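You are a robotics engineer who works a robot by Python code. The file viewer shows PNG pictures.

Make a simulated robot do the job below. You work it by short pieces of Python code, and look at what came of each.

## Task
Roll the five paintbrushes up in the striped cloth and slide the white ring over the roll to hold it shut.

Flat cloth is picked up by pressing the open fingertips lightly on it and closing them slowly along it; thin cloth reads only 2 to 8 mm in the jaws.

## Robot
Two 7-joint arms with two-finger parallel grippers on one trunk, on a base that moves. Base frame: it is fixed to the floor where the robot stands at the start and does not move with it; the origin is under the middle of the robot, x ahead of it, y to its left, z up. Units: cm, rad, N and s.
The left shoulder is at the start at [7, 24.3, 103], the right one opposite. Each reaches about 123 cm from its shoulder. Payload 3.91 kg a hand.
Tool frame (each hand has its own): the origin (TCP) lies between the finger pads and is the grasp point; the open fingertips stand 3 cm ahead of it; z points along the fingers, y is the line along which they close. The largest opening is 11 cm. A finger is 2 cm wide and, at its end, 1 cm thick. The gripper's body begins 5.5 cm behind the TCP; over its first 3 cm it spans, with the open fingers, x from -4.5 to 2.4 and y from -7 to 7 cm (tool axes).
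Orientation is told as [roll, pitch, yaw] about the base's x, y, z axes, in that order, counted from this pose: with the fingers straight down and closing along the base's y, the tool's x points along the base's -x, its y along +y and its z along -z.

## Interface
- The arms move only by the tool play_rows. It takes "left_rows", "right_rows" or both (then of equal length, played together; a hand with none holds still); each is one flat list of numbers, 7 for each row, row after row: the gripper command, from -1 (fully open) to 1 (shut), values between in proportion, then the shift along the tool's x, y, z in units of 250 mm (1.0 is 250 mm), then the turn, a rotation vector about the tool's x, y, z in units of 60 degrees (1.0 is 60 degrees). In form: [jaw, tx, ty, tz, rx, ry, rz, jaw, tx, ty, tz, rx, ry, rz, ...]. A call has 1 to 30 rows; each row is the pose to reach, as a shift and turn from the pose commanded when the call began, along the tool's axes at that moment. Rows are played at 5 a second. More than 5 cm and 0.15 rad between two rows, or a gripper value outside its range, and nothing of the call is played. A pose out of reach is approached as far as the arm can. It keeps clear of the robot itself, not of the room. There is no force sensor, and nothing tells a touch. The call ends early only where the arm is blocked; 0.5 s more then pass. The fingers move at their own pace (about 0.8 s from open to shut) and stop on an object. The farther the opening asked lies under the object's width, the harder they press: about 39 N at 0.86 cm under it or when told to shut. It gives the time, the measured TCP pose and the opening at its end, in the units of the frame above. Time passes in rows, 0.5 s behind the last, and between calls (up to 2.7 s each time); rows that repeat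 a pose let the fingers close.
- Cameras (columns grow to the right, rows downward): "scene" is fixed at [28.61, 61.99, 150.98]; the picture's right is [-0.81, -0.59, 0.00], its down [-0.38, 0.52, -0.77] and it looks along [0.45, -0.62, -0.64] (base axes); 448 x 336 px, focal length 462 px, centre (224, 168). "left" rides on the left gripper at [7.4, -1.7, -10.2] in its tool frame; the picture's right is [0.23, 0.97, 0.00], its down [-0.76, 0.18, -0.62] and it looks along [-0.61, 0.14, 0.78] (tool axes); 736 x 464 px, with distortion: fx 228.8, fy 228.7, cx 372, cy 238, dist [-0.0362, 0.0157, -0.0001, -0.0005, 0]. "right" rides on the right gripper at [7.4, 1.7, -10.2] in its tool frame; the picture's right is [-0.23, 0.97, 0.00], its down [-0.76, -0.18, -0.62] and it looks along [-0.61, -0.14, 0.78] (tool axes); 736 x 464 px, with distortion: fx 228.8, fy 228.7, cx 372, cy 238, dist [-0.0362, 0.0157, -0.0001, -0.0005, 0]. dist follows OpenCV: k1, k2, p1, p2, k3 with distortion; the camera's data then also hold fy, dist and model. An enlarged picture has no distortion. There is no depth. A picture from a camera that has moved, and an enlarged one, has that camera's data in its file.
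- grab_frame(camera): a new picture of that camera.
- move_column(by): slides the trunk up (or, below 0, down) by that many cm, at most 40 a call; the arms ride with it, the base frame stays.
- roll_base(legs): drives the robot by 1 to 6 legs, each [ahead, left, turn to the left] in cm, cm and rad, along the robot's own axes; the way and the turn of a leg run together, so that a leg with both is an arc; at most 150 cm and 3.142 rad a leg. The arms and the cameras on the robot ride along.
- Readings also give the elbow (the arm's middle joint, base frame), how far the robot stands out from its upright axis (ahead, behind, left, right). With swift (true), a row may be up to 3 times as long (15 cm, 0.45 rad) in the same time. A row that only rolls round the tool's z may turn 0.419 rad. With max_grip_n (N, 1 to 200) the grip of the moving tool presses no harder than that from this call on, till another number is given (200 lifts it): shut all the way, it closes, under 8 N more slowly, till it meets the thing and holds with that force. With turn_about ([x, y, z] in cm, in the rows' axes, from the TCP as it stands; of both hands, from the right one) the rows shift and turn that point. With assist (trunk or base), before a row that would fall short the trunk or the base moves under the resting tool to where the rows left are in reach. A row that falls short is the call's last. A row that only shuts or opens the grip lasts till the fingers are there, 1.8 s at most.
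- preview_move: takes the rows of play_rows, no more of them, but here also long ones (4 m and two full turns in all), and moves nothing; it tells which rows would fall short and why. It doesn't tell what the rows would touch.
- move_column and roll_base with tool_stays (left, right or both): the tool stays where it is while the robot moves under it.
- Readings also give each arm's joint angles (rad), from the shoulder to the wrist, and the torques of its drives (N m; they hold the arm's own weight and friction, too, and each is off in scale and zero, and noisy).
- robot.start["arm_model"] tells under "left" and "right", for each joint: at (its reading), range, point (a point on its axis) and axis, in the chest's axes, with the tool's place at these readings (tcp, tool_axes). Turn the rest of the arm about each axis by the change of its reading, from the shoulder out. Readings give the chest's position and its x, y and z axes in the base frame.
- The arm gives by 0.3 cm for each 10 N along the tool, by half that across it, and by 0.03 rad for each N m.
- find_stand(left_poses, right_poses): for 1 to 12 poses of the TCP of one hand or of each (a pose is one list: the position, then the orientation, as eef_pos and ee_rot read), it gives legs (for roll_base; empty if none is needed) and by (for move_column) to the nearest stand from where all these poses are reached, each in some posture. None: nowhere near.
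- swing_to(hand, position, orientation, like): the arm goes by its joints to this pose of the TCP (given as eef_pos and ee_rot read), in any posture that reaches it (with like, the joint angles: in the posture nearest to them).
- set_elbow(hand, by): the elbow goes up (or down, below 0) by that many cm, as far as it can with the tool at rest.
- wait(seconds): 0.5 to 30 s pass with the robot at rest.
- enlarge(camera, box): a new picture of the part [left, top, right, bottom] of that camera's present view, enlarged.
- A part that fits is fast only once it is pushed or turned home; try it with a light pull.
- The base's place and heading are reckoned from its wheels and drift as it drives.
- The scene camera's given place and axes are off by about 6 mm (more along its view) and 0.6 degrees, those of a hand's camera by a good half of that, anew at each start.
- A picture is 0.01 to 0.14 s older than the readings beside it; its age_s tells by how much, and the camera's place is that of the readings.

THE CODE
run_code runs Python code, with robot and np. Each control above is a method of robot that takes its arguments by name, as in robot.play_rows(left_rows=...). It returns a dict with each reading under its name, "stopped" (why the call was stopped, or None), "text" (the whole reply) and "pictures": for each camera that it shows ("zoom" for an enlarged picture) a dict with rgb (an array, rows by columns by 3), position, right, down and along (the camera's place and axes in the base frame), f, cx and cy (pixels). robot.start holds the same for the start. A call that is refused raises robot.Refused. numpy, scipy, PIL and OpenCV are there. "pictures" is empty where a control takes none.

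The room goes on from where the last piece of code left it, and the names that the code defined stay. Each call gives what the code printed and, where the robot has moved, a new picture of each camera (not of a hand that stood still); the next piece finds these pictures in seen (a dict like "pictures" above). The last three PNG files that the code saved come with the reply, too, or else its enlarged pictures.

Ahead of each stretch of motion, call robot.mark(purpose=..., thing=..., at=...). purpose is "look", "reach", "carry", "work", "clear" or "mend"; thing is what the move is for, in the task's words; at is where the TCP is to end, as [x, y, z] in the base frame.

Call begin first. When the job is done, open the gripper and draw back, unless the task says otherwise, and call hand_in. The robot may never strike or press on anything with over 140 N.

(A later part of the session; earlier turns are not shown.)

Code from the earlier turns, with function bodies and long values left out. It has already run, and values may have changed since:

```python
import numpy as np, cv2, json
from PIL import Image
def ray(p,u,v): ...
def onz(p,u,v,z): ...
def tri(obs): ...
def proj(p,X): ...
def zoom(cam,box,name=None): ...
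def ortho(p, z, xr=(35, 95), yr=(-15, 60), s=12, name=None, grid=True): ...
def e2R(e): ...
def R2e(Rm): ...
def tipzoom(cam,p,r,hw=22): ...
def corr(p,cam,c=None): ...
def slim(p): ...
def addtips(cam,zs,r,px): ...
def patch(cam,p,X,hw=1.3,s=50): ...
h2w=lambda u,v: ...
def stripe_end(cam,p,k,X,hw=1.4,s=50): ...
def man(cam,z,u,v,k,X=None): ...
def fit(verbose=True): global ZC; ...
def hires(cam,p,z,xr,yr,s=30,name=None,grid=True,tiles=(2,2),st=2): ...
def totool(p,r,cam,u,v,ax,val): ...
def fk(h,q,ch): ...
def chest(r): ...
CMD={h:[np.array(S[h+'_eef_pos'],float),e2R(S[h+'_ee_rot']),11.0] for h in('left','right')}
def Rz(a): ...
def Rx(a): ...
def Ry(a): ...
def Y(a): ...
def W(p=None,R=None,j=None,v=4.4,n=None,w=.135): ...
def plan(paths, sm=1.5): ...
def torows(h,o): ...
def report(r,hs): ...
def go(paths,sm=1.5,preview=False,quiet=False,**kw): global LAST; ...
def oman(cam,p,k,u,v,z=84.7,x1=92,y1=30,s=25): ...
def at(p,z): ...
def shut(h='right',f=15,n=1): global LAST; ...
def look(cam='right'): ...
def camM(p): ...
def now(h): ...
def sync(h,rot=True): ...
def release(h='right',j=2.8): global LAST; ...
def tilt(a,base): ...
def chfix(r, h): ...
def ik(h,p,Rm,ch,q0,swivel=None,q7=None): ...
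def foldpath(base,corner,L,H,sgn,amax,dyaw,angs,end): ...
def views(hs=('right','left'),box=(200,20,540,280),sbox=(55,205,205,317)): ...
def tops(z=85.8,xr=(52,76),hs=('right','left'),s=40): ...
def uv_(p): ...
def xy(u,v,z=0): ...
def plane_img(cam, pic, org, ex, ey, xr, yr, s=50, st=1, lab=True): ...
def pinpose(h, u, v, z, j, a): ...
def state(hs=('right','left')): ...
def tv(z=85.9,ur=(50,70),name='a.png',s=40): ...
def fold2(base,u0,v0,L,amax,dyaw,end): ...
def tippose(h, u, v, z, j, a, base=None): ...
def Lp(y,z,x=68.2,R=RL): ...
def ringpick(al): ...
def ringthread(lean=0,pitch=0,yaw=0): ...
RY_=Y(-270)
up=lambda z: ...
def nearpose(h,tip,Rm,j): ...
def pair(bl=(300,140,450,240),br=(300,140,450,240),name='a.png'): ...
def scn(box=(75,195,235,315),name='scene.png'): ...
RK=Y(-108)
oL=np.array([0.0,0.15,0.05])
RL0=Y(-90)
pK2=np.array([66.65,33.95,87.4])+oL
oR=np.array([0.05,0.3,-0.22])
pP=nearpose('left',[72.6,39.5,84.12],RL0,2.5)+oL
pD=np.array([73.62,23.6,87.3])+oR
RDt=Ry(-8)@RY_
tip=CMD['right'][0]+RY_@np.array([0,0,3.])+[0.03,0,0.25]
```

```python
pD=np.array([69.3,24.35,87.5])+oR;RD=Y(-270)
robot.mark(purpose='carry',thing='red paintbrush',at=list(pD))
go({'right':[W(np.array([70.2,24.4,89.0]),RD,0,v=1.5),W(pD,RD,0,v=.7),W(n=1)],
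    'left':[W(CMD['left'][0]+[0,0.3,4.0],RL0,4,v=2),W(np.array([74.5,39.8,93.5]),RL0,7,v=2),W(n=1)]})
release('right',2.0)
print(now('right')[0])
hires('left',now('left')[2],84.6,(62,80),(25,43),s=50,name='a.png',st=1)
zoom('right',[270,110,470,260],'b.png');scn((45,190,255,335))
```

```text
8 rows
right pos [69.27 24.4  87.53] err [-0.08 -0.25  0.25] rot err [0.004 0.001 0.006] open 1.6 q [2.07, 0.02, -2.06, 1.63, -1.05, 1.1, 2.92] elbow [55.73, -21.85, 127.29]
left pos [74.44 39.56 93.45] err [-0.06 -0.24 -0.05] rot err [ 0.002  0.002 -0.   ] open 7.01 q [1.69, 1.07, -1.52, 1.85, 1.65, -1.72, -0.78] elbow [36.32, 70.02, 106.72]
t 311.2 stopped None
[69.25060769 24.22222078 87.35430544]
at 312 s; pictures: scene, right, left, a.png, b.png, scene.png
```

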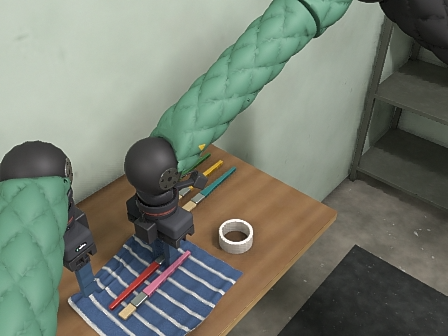

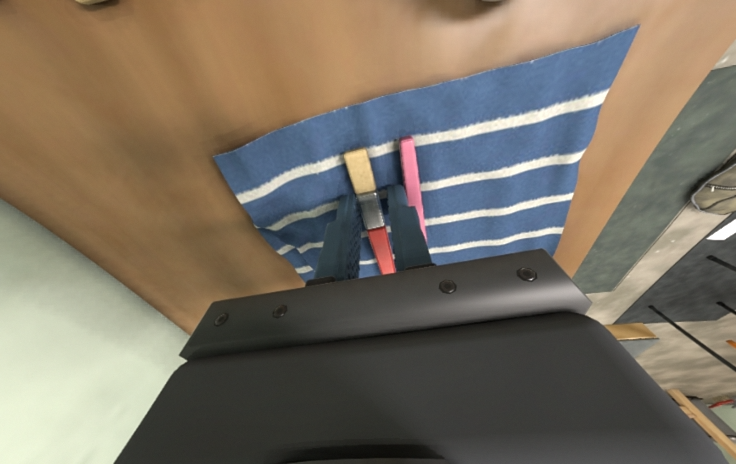

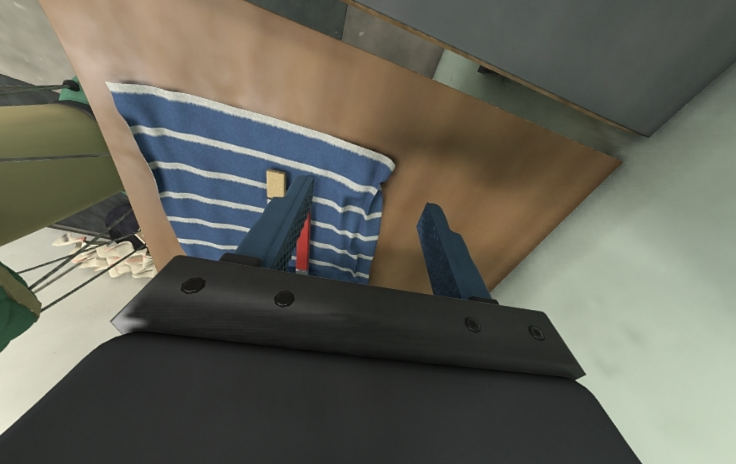

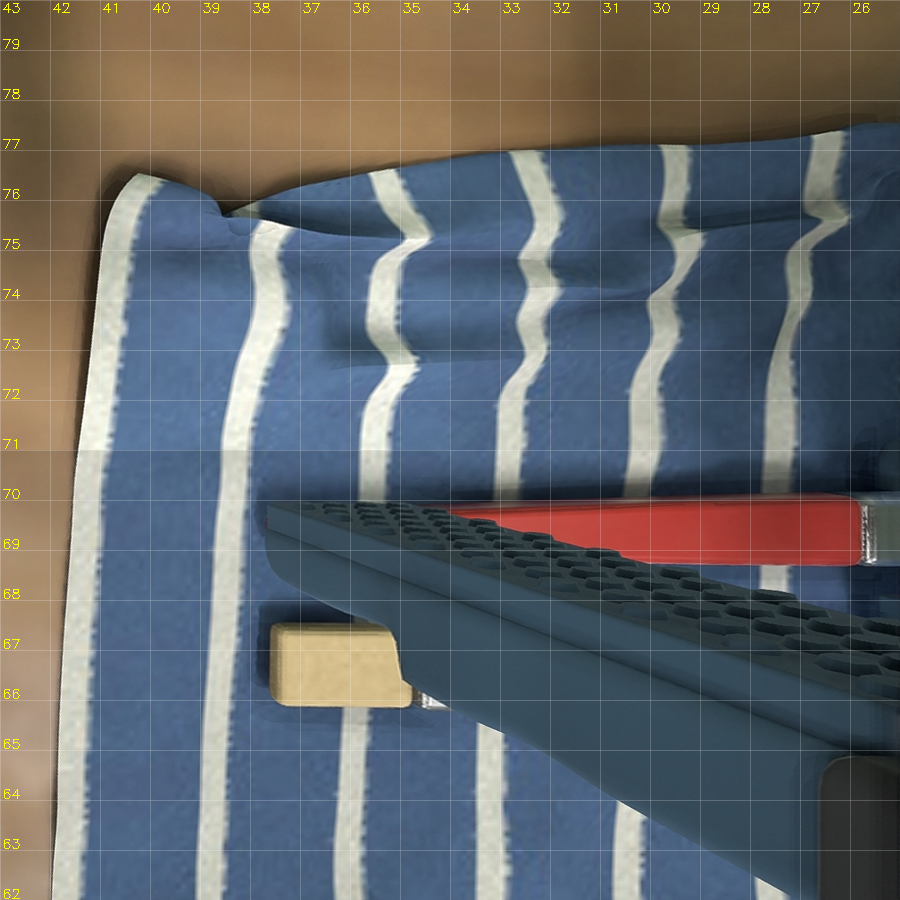

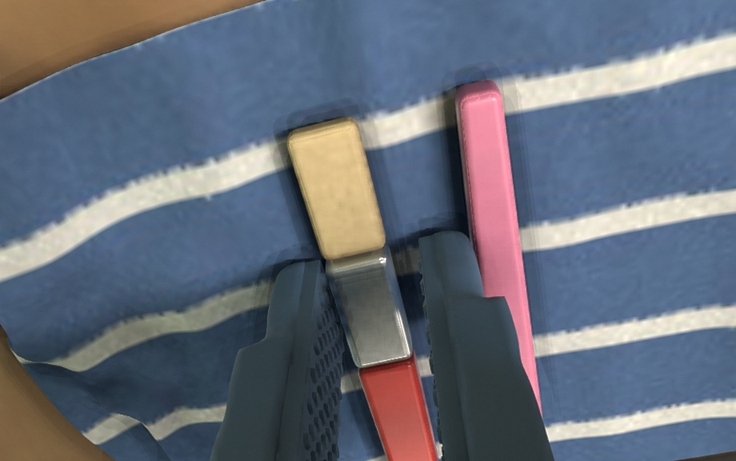

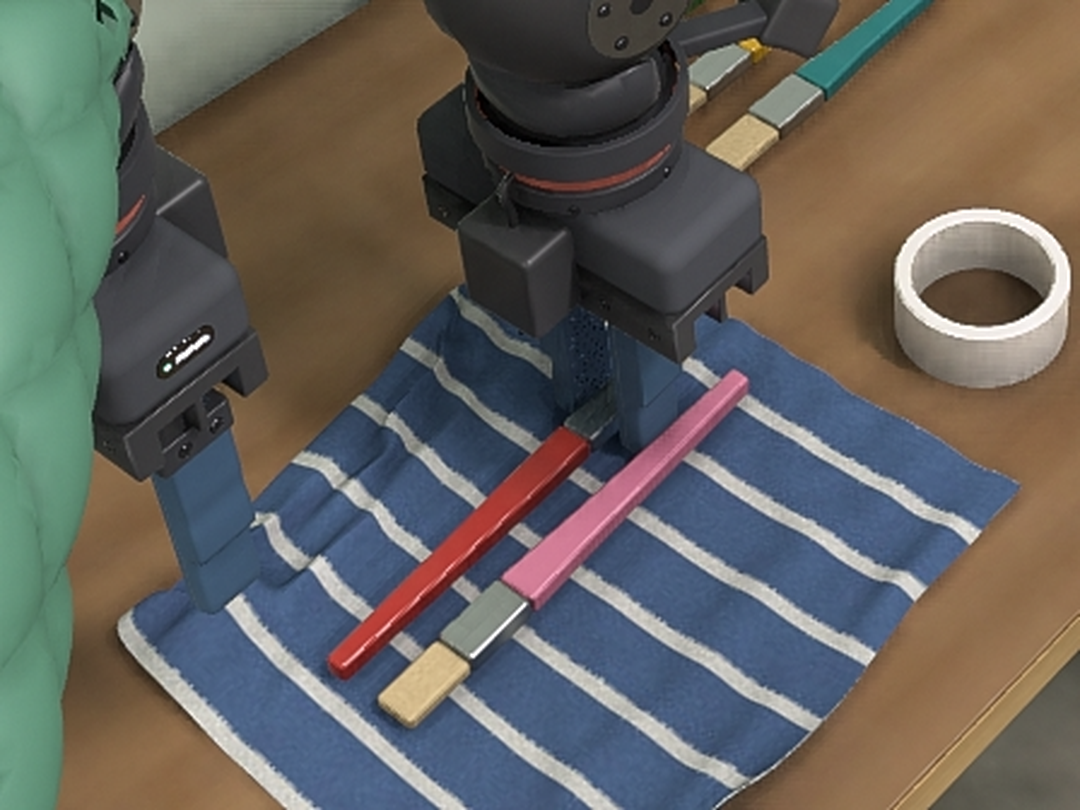

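```python
pGm=np.array([81.98,3.5,87.08])+oR;RGm=Y(-272)
pS=np.array([68.0,29.1,87.35])+oL
robot.mark(purpose='reach',thing='green paintbrush',at=list(pGm))
go({'right':[W(at(CMD['right'][0],90.2),RD,2.0,v=1.6),W(np.array([76,12,91.]),RGm,2.3,v=4),W(at(pGm,89.3),RGm,2.3,v=4),W(pGm,RGm,2.3,v=.9),W(n=1)],
    'left':[W(n=2),W(np.array([70.5,34,92.]),RL0,5.2,v=4),W(at(pS,89.3),RL0,5.2,v=3),W(pS,RL0,5.2,v=.9),W(n=1)]})
print(now('left')[0],now('right')[0]);pair((290,110,460,260),(300,100,450,260))
```

```text
14 rows
right pos [82.16  3.55 87.06] err [ 0.13 -0.25  0.2 ] rot err [0.003 0.003 0.008] open 2.32 q [2.02, 0.3, -2.15, 1.58, -1.1, 1.15, 2.65] elbow [55.1, -37.87, 124.87]
left pos [67.95 29.1  87.33] err [-0.05 -0.15 -0.07] rot err [ 0.002  0.002 -0.003] open 5.08 q [1.61, 1.01, -1.53, 2.06, 1.6, -1.64, -0.53] elbow [39.13, 68.46, 104.69]
t 315.1 stopped None
[67.88858779 29.09510536 87.36776159] [82.11898132  3.6078342  86.98738724]
at 315 s; pictures: scene, right, left, a.png
```

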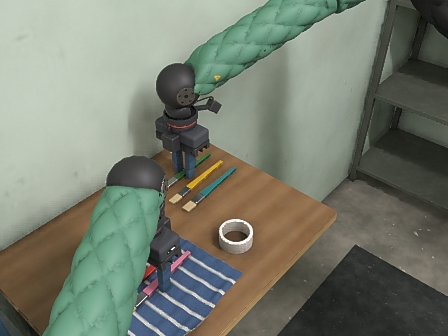

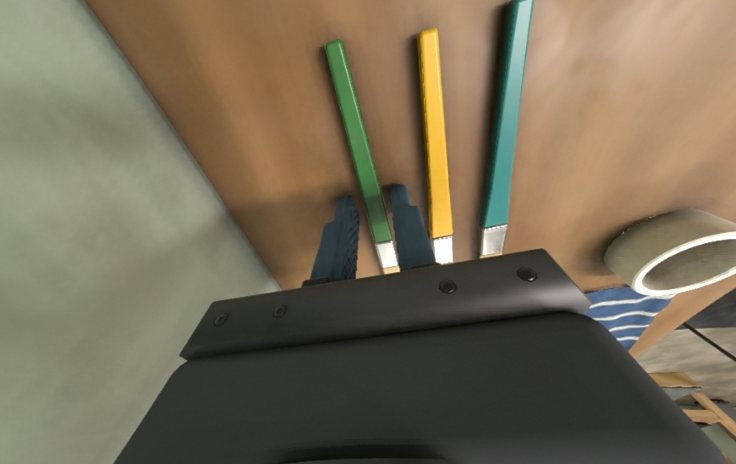

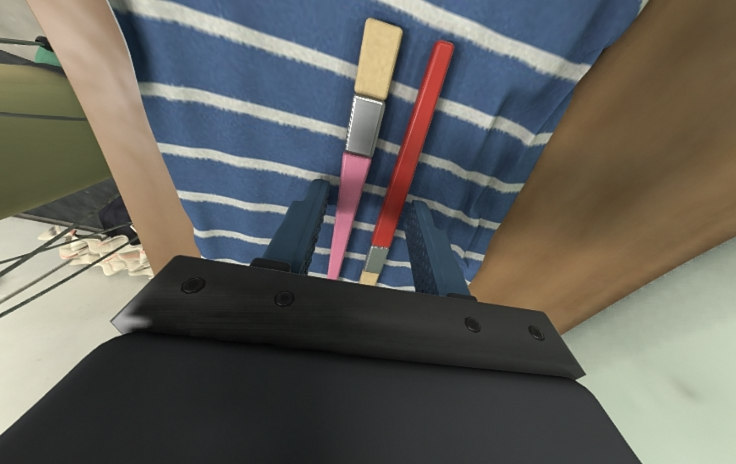

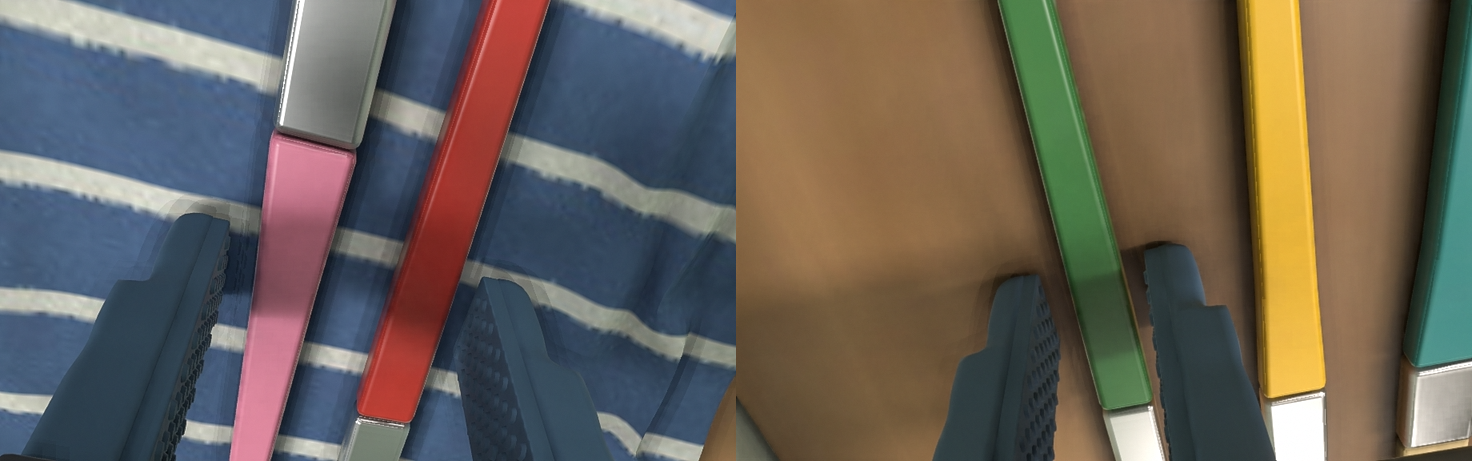

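```python
hires('right',now('right')[2],84.8,(71,85),(-7,10),s=50,name='b.png',st=1)
go({'left':[W(j=2.9,n=5)],'right':[W(CMD['right'][0]+[-.1,0,.04],j=1.5,n=5)]},sm=1.0,quiet=True,max_grip_n=5)
shut(['left','right'],5)
hires('left',now('left')[2],85.0,(62,74),(24,40),s=55,name='a.png',st=1)
```

```text
left pos [68.09 29.09 87.3 ] err [ 0.09 -0.16 -0.1 ] rot err [ 0.005  0.005 -0.004] open 2.66 q [1.62, 1.01, -1.55, 2.05, 1.61, -1.63, -0.53] elbow [38.65, 68.03, 104.88]
right pos [82.03  3.63 87.2 ] err [ 0.1  -0.17  0.3 ] rot err [0.003 0.003 0.01 ] open 1.27 q [2.03, 0.3, -2.15, 1.58, -1.1, 1.15, 2.65] elbow [54.93, -37.35, 124.81]
t 323.5 stopped None
at 324 s; pictures: scene, right, left, b.png, a.png
```

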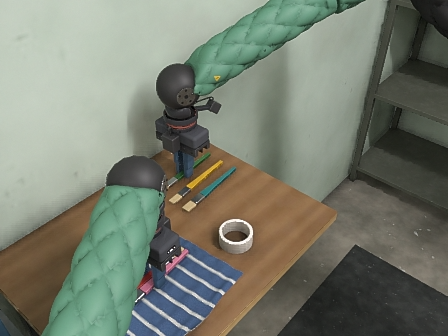

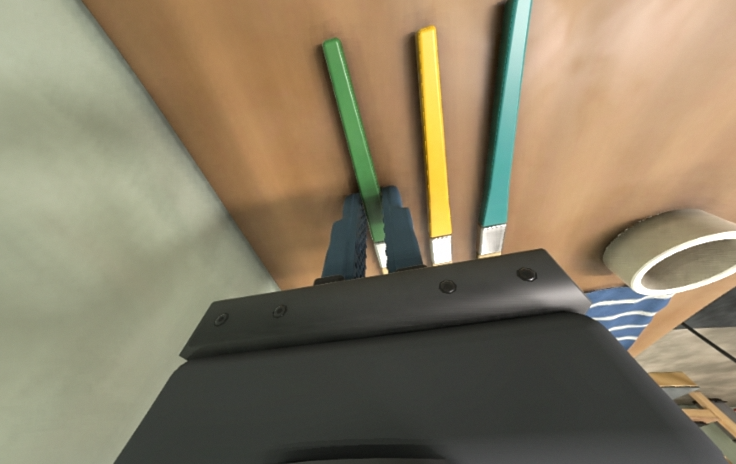

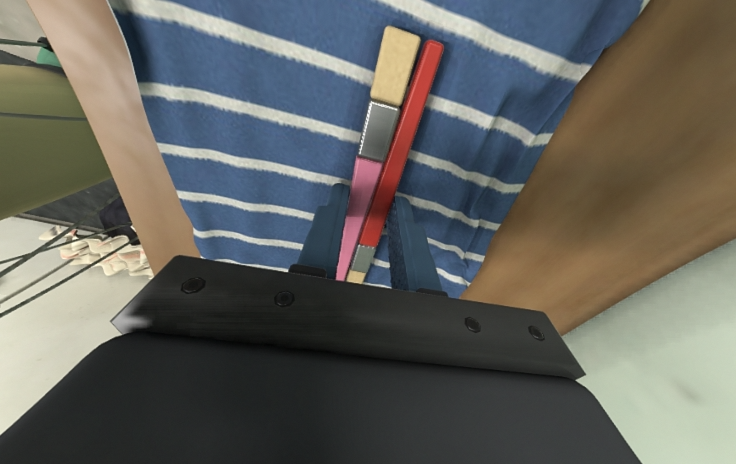

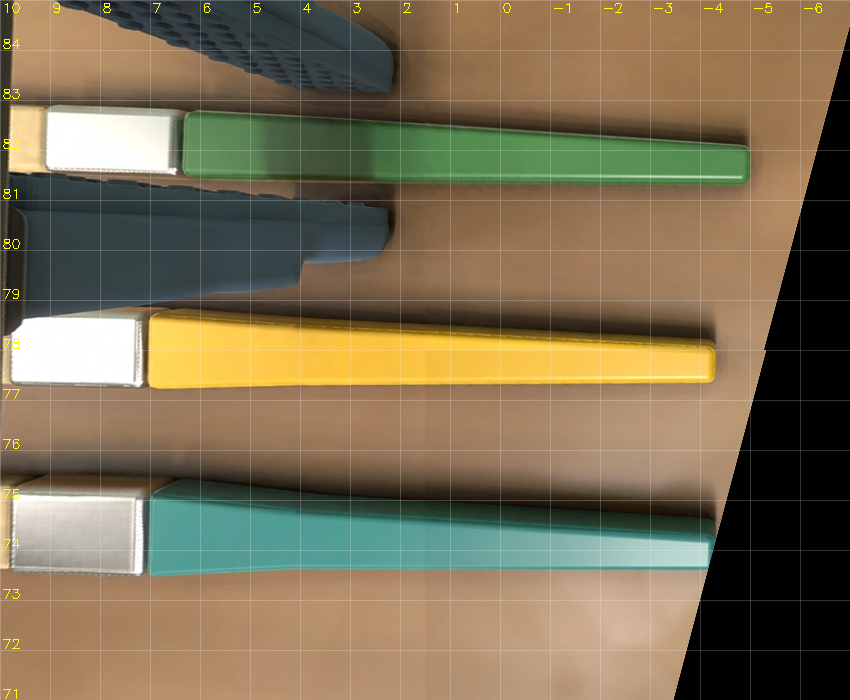

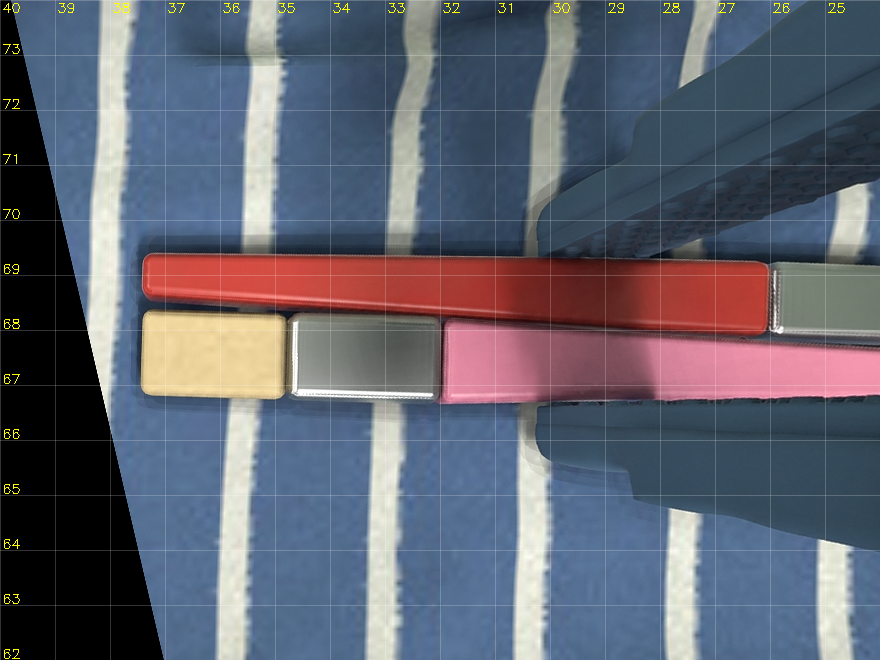

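```python
release('left',3.6)
pG2=np.array([80.65,3.95,87.2])+oR;RG2=Y(-92)
robot.mark(purpose='carry',thing='green paintbrush',at=list(pG2))
P={'right':[W(at(CMD['right'][0],89.3),RGm,0,n=2),W(np.array([79.0,3.8,90.]),Y(-212),0,w=.143),W(np.array([78.5,4.0,90.]),Y(-152),0,w=.143),W(at(pG2,89.2),RG2,0,w=.143),W(pG2,RG2,0,v=.9),W(n=1)],
   'left':[W(at(CMD['left'][0],90.5),RL0,3.6,n=2),W(np.array([63,40,97.]),RL0,5,n=5),W(np.array([59,47,100.]),RL0,6,n=5),W(n=1),W(n=1),W(n=1)]}
go(P,preview=True)
```

```text
29 rows: right hand would fall short: row 26, 27, 28, 29 (row 26: joint 3, 7 at its end (1 is at the shoulder); short by 0.4 cm and 2.496 rad; another posture of the arm reaches the last pose; with assist the robot looks for a place from which the rows are in reach)
at 327 s; pictures: scene, left
```

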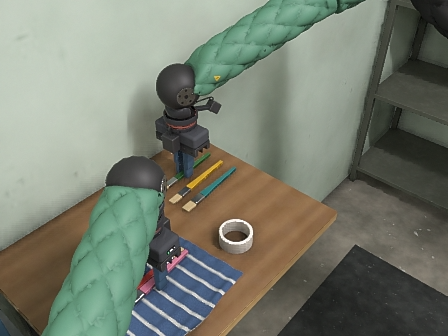

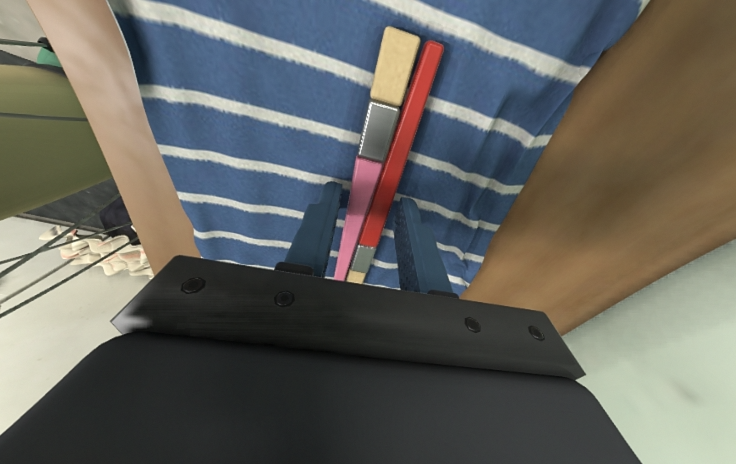

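```python
_torows0=torows
def torows(h,poses):
    r=np.array(_torows0(h,poses),float).reshape(-1,7);prev=np.zeros(3)
    for i in range(len(r)):
        v=r[i,4:];n=np.linalg.norm(v)
        if n>1e-6:
            alt=v-v/n*6.0
            if np.linalg.norm(alt-prev)<np.linalg.norm(v-prev): r[i,4:]=alt
        prev=r[i,4:].copy()
    return r.ravel().tolist()
go(P,preview=True)
```

```text
29 rows: every row is in reach
at 327 s; pictures: scene
```

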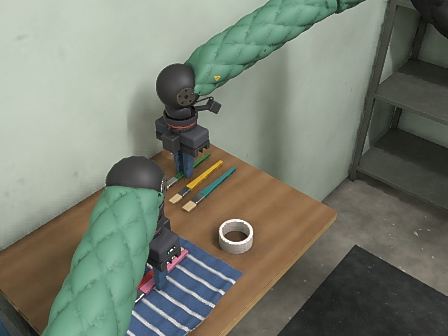

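```python
go(P)
print(now('right')[0])
hires('right',now('right')[2],84.8,(71,85),(-3,14),s=50,name='b.png',st=1)
```

```text
29 rows
right pos [80.81  3.88 87.24] err [ 0.11 -0.37  0.26] rot err [0.    0.003 0.009] open 1.27 q [1.81, 0.4, -1.83, 1.61, -1.35, 1.38, -0.38] elbow [56.99, -42.27, 114.75]
left pos [59.03 46.91 99.91] err [ 0.03 -0.09 -0.09] rot err [ 0.001  0.005 -0.005] open 5.96 q [1.75, 1.35, -1.41, 2.12, 1.76, -1.84, -0.78] elbow [22.05, 76.45, 106.75]
t 332.5 stopped None
[80.74156683  4.01028565 87.05517759]
at 333 s; pictures: scene, right, left, b.png
```

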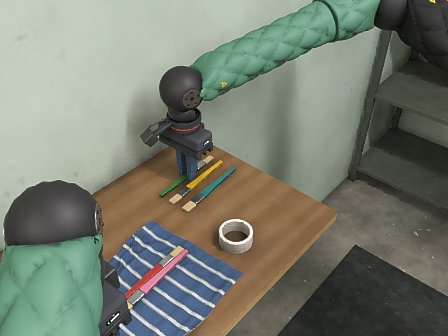

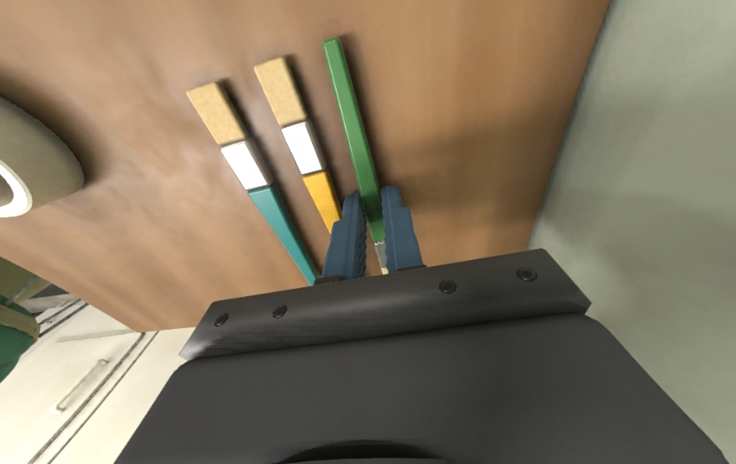

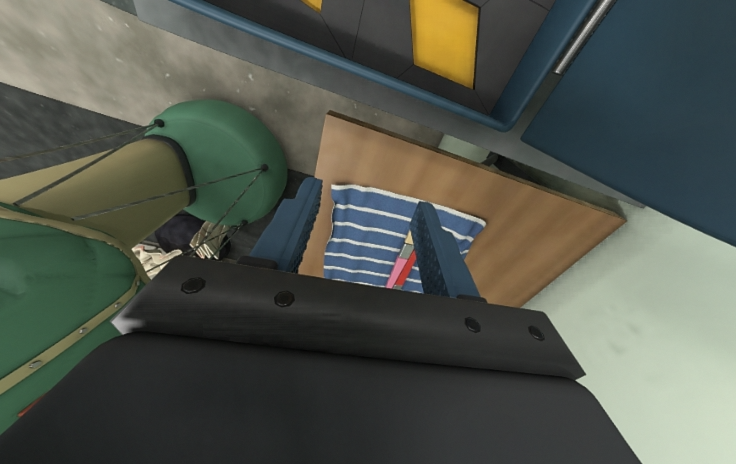

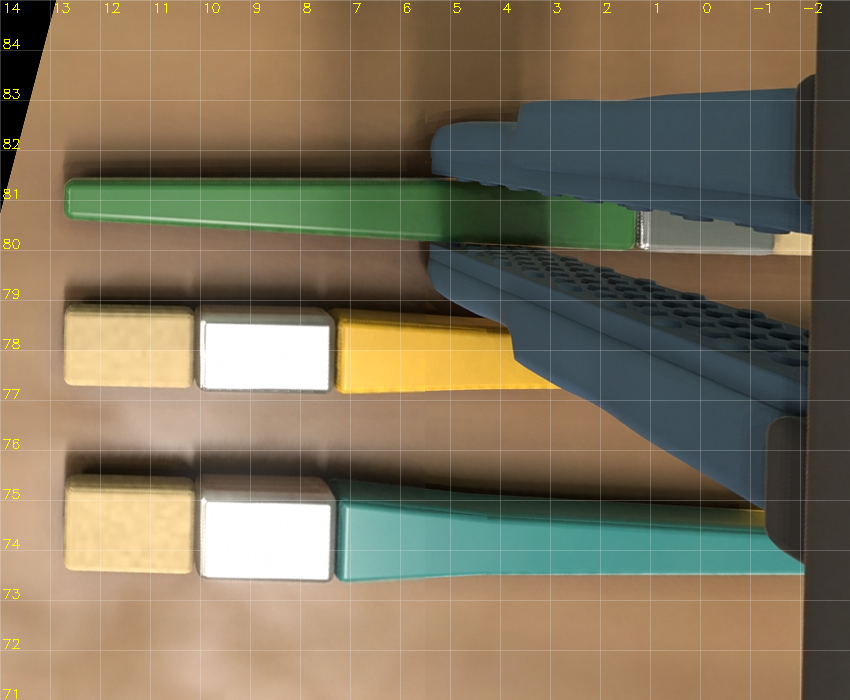

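```python
release('right',1.9)
pQ=np.array([79.25,4.2,87.15])+oR;RQ=Y(-91)
robot.mark(purpose='reach',thing='green and yellow paintbrushes',at=list(pQ))
go({'right':[W(at(CMD['right'][0],88.4),RG2,1.9,n=2),W(at(pQ,88.5),RQ,5.3,n=3),W(pQ,RQ,5.3,n=2),W(n=1),W(j=2.9,n=5)]},sm=1.0,max_grip_n=5)
shut('right',6)
print(now('right')[0])
hires('right',now('right')[2],84.8,(73,85),(-3,14),s=50,name='b.png',st=1)
```

```text
14 rows
right pos [79.35  4.31 87.05] err [ 0.05 -0.19  0.12] rot err [0.    0.003 0.004] open 2.87 q [1.81, 0.41, -1.83, 1.65, -1.36, 1.38, -0.37] elbow [56.86, -42.35, 114.47]
t 337.9 stopped None
right pos [79.34  4.28 87.1 ] err [ 0.04 -0.22  0.17] rot err [ 0.002 -0.002  0.005] open 2.63 q [1.81, 0.41, -1.83, 1.65, -1.36, 1.37, -0.37] elbow [56.72, -42.7, 114.53]
t 343.1 stopped None
[79.38035615  4.26749856 87.15272563]
at 344 s; pictures: scene, right, b.png
```

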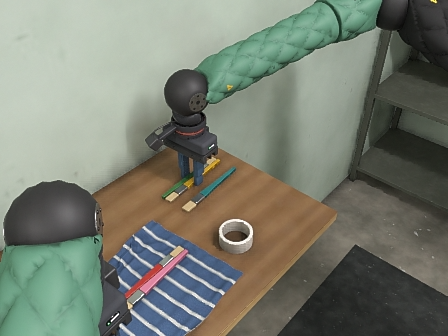

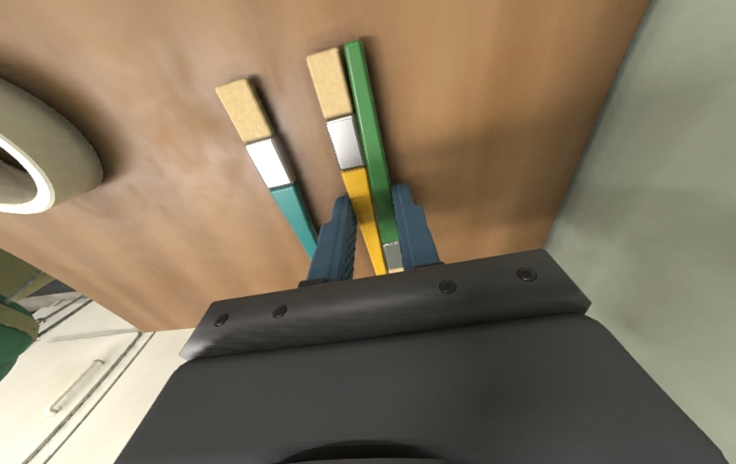

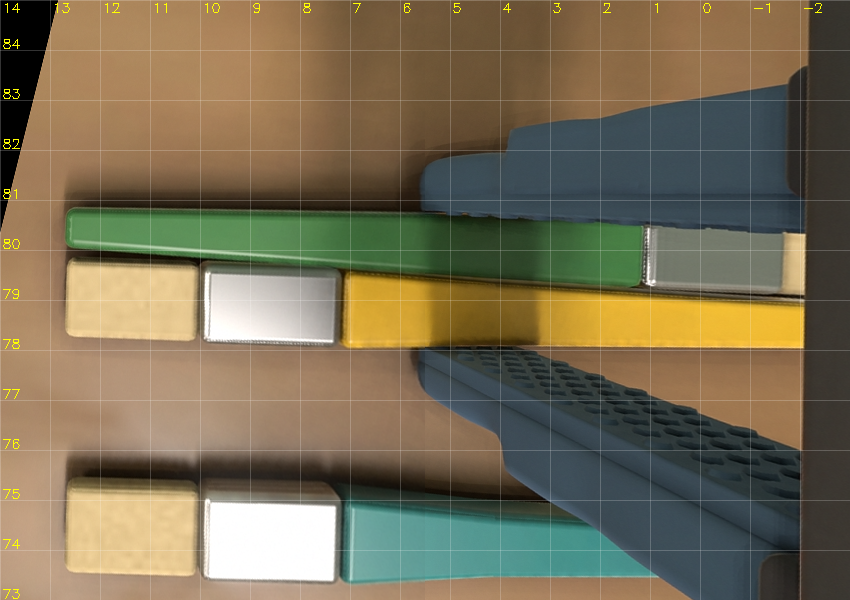

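```python
RQ2=Y(-90.3);oR2=np.array([-0.05,0.22,-0.18])
pQ2=np.array([68.03,29.05,88.2])+oR2
robot.mark(purpose='carry',thing='green and yellow paintbrushes',at=list(pQ2))
go({'right':[W(at(CMD['right'][0],90.),RQ,0,v=1.5),W(np.array([74,17,91.]),RQ2,0,v=3.2),W(at(pQ2,90.),RQ2,0,v=3.0),W(pQ2+[0,0,.6],RQ2,0,v=.7),W(n=1)]})
pr=now('right')[2];print(now('right')[0])
a=hires('right',pr,85.0,(64,72),(22,40),s=55,st=1);b=hires('right',pr,86.45,(64,72),(22,40),s=55,st=1);Image.fromarray(np.vstack([a,b])).save('a.png');scn((95,220,215,335))
```

```text
16 rows
right pos [67.85 28.91 88.76] err [-0.13 -0.36  0.14] rot err [-0.    -0.001  0.001] open 2.63 q [1.84, 0.03, -1.77, 1.57, -1.31, 1.36, -0.08] elbow [59.33, -22.25, 117.05]
t 347.1 stopped None
[67.8852033  29.10188824 88.88723589]
at 349 s; pictures: scene, right, a.png, scene.png
```

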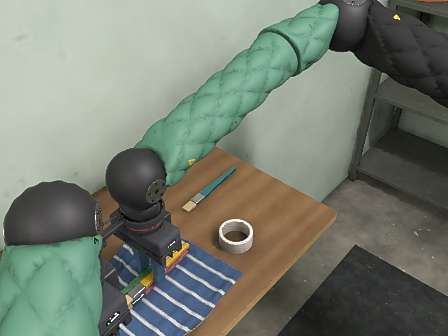

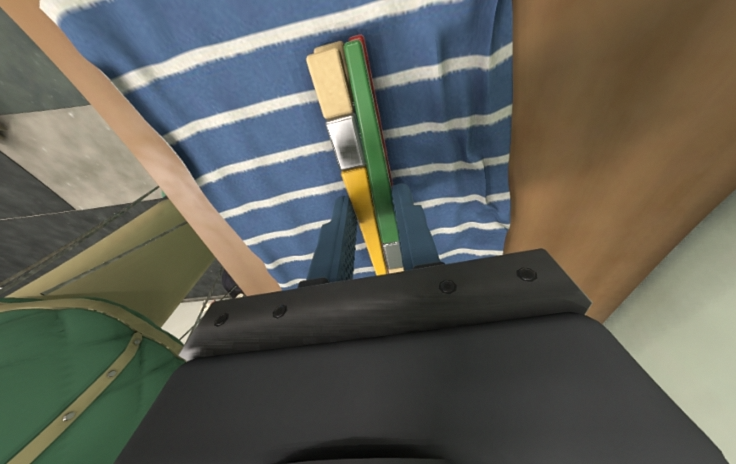

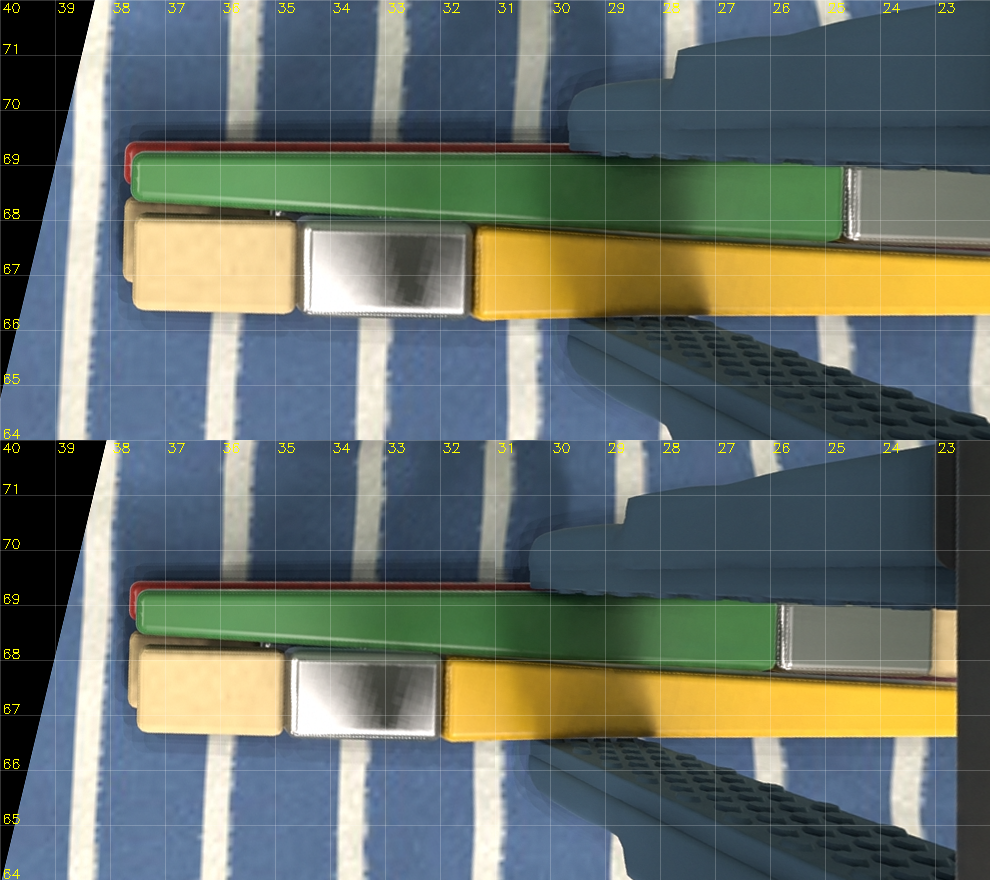

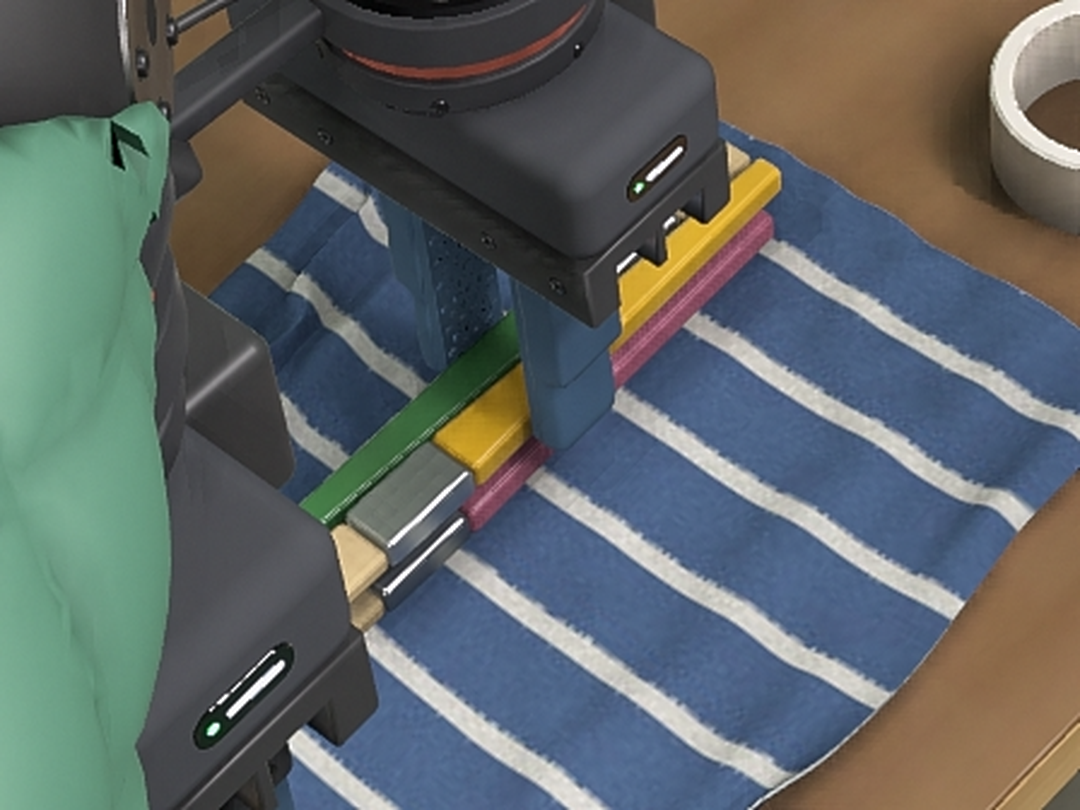

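```python
go({'right':[W(CMD['right'][0]+[0.14,0.12,-.68],RQ2,0,n=2),W(n=1)]},sm=1.0)
print(now('right')[0])
release('right',3.5)
pE=np.array([74.22,4.35,87.1])+oR2;RE=Y(-91)
robot.mark(purpose='reach',thing='teal paintbrush',at=list(pE))
go({'right':[W(at(CMD['right'][0],91.),RQ2,3.5,v=1.6),W(np.array([71.5,15,92.]),RE,3,v=4.2),W(at(pE,89.3),RE,2.6,v=4),W(pE,RE,2.6,v=.9),W(n=1)]})
print(now('right')[0])
hires('right',now('right')[2],84.8,(70,79),(-3,14),s=50,name='b.png',st=1);scn((95,220,215,335))
```

```text
4 rows
right pos [67.99 29.15 88.17] err [-0.13 -0.24  0.23] rot err [-0.    -0.001  0.001] open 2.63 q [1.83, 0.03, -1.77, 1.57, -1.31, 1.36, -0.08] elbow [59.38, -22.18, 116.53]
t 352.0 stopped None
[67.98522267 29.18701411 88.09248008]
14 rows
right pos [74.21  4.3  87.2 ] err [ 0.04 -0.27  0.28] rot err [ 0.003 -0.004  0.007] open 2.65 q [1.83, 0.44, -1.83, 1.78, -1.37, 1.35, -0.27] elbow [55.83, -44.42, 115.67]
t 356.1 stopped None
[74.31320876  4.32646046 87.13946722]
at 356 s; pictures: scene, right, b.png, scene.png
```

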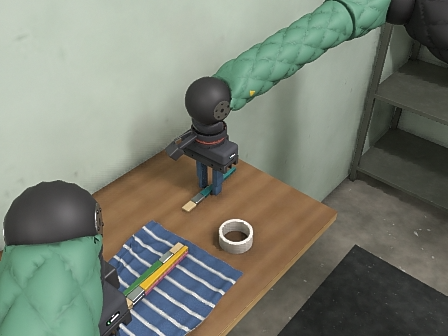

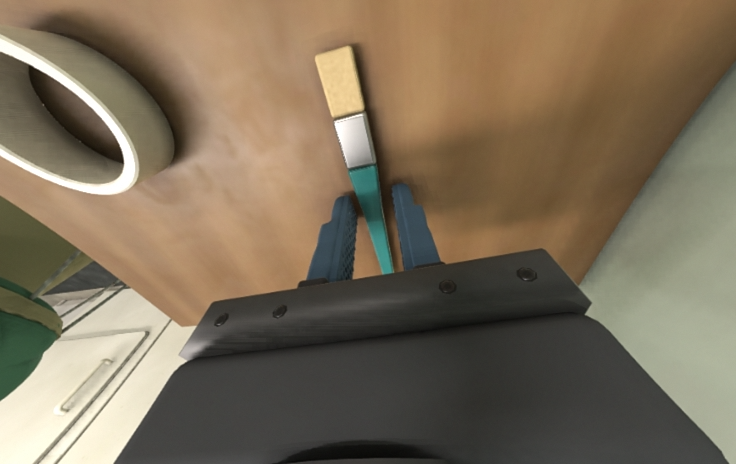

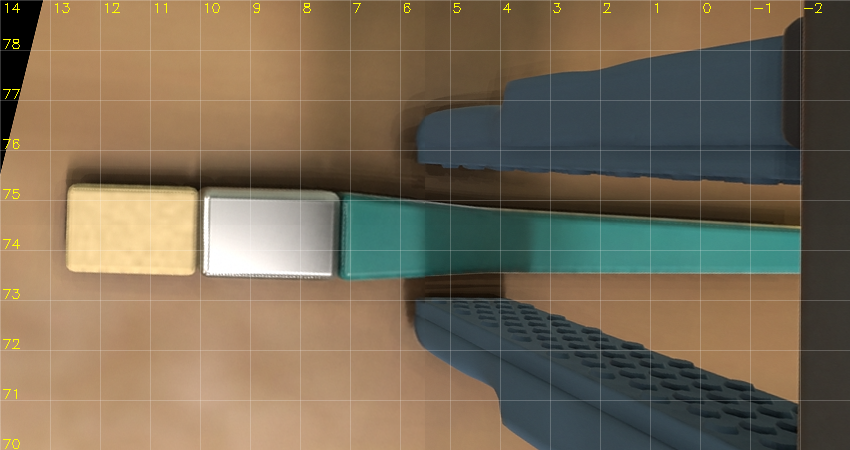

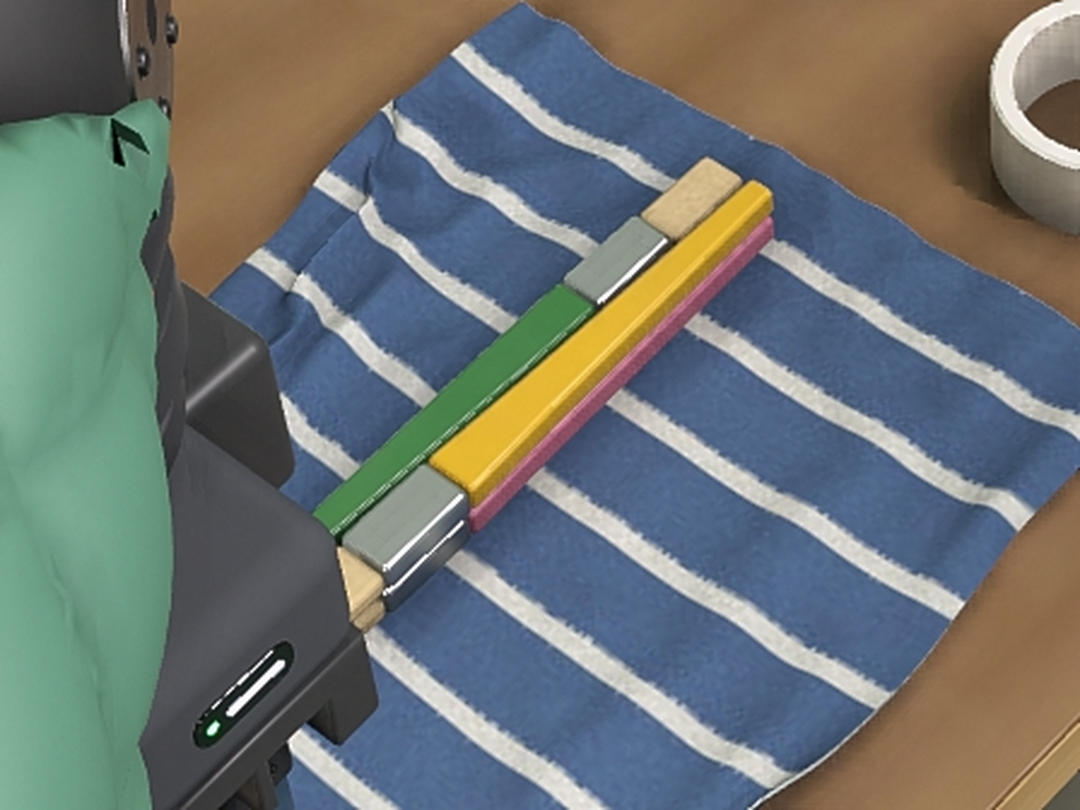

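```python
go({'right':[W(CMD['right'][0]+[-.08,0,-.03],j=1.7,n=2)]},sm=1.0,quiet=True,max_grip_n=8)
shut('right',8)
pE2=np.array([68.2,29.1,88.95])+oR;RE2=Y(-269.5)
P={'right':[W(at(CMD['right'][0],90.),RE,0,n=2),W(np.array([73,11,92.5]),Y(-150),0,w=.143),W(np.array([71,20,92.8]),Y(-210),0,w=.143),W(at(pE2,91.5),RE2,0,w=.143),W(pE2+[0,0,.7],RE2,0,v=.9),W(n=1)]}
go(P,preview=True)
```

```text
right pos [74.2   4.35 87.13] err [ 0.11 -0.22  0.24] rot err [-0.001  0.     0.006] open 1.54 q [1.83, 0.44, -1.83, 1.78, -1.37, 1.36, -0.27] elbow [56.04, -44.04, 115.51]
t 358.0 stopped None
29 rows: every row is in reach
at 358 s; pictures: scene, right
```

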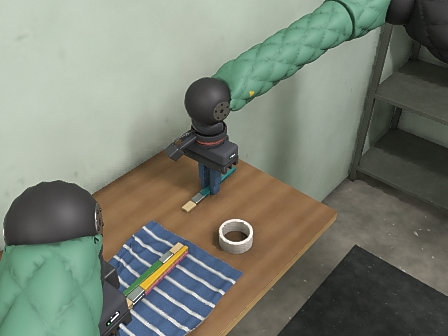

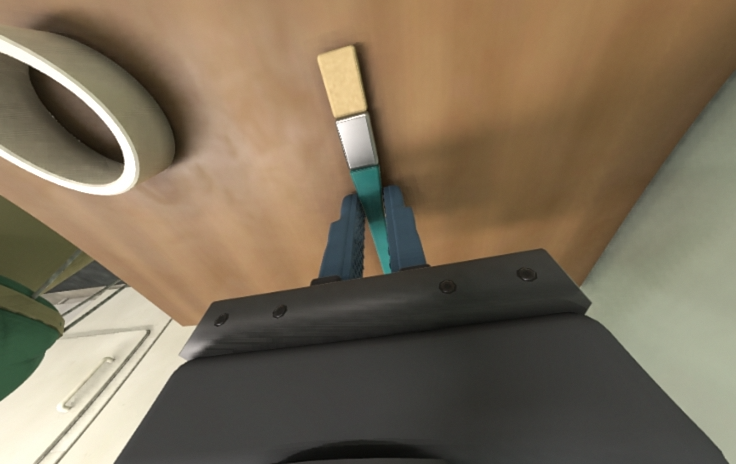

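```python
robot.mark(purpose='carry',thing='teal paintbrush',at=list(pE2))
go(P)
pr=now('right')[2];print(now('right')[0])
a=hires('right',pr,85.8,(64,72),(18,36),s=55,st=1);b=hires('right',pr,87.3,(64,72),(18,36),s=55,st=1);Image.fromarray(np.vstack([a,b])).save('a.png');scn((95,220,215,335))
```

```text
29 rows
right pos [68.1  29.24 89.62] err [-0.15 -0.16  0.19] rot err [-0.004 -0.001  0.006] open 1.54 q [2.12, -0.07, -2.07, 1.56, -0.96, 1.1, 2.9] elbow [53.74, -17.25, 129.31]
t 364.1 stopped None
[68.08122839 29.17236315 89.69161848]
at 364 s; pictures: scene, right, a.png, scene.png
```

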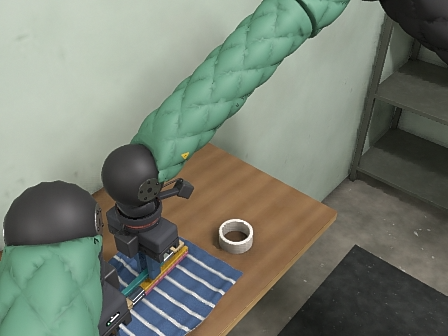

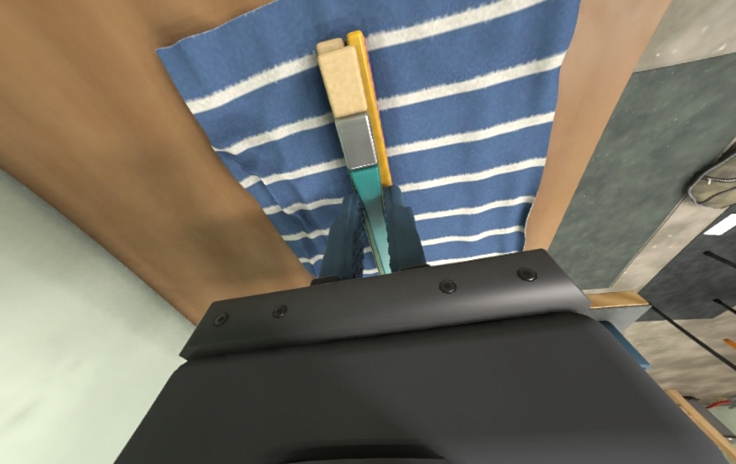

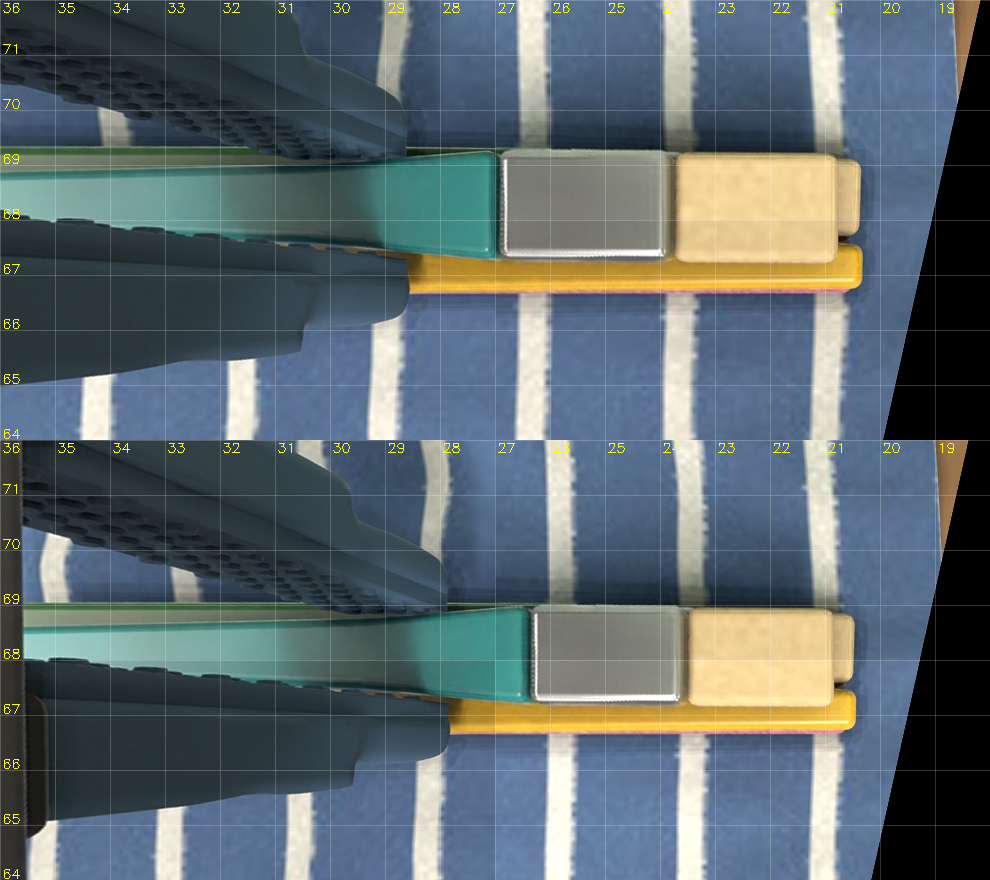

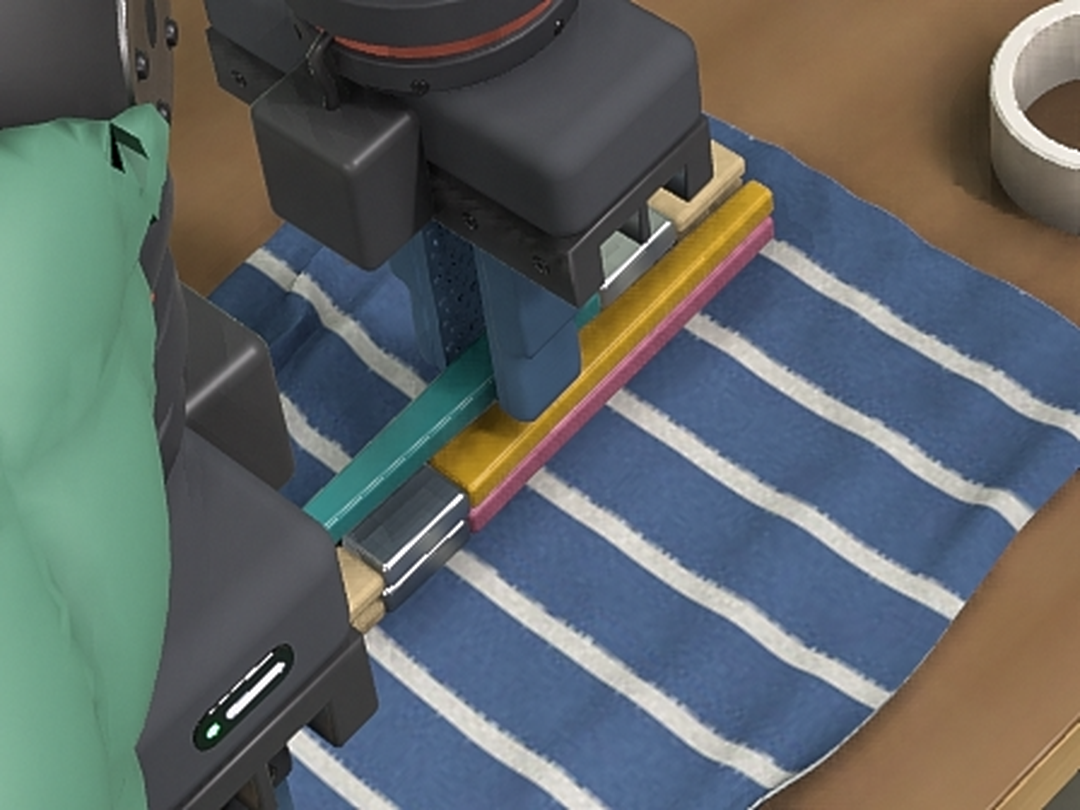

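```python
go({'right':[W(CMD['right'][0]+[0.12,-0.3,-.76],RE2,0,n=2),W(n=1)]},sm=1.0)
release('right',2.4)
robot.mark(purpose='reach',thing='striped cloth',at=[77.2,21.8,90.5])
go({'right':[W(at(CMD['right'][0],91.6),RE2,2.4,v=1.5),W(np.array([73.5,23.5,92.5]),RY_,3.2,v=3),W(np.array([77.0,21.9,91.]),RY_,3.6,v=3),W(n=1)],
    'left':[W(n=2),W(np.array([66,41,96.5]),RL0,5,v=4),W(np.array([76.3,35.8,91.]),RL0,3.6,v=4),W(n=1)]})
pl=now('left')[2];pr=now('right')[2]
a=hires('left',pl,84.7,(64,80),(29,43),s=50,st=1);b=hires('right',pr,84.7,(64,80),(16,29),s=50,st=1)
Image.fromarray(np.hstack([a,b])).save('a.png');scn((55,200,235,335))
```

```text
4 rows
right pos [68.35 28.81 88.97] err [-0.02 -0.29  0.3 ] rot err [-0.004 -0.001  0.006] open 1.54 q [2.11, -0.07, -2.08, 1.57, -0.96, 1.09, 2.9] elbow [54.02, -17.21, 129.21]
t 364.9 stopped None
11 rows
right pos [76.89 21.7  91.26] err [-0.11 -0.2   0.26] rot err [-0.004 -0.001  0.011] open 3.55 q [2.09, 0.03, -2.12, 1.48, -0.96, 1.15, 2.74] elbow [55.25, -22.42, 128.9]
left pos [76.44 35.78 90.82] err [ 0.14 -0.02 -0.18] rot err [ 0.001 -0.001 -0.004] open 4.05 q [1.64, 1.0, -1.52, 1.83, 1.61, -1.68, -0.74] elbow [39.26, 67.71, 106.16]
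t 368.8 stopped None
at 369 s; pictures: scene, right, left, a.png, scene.png
```

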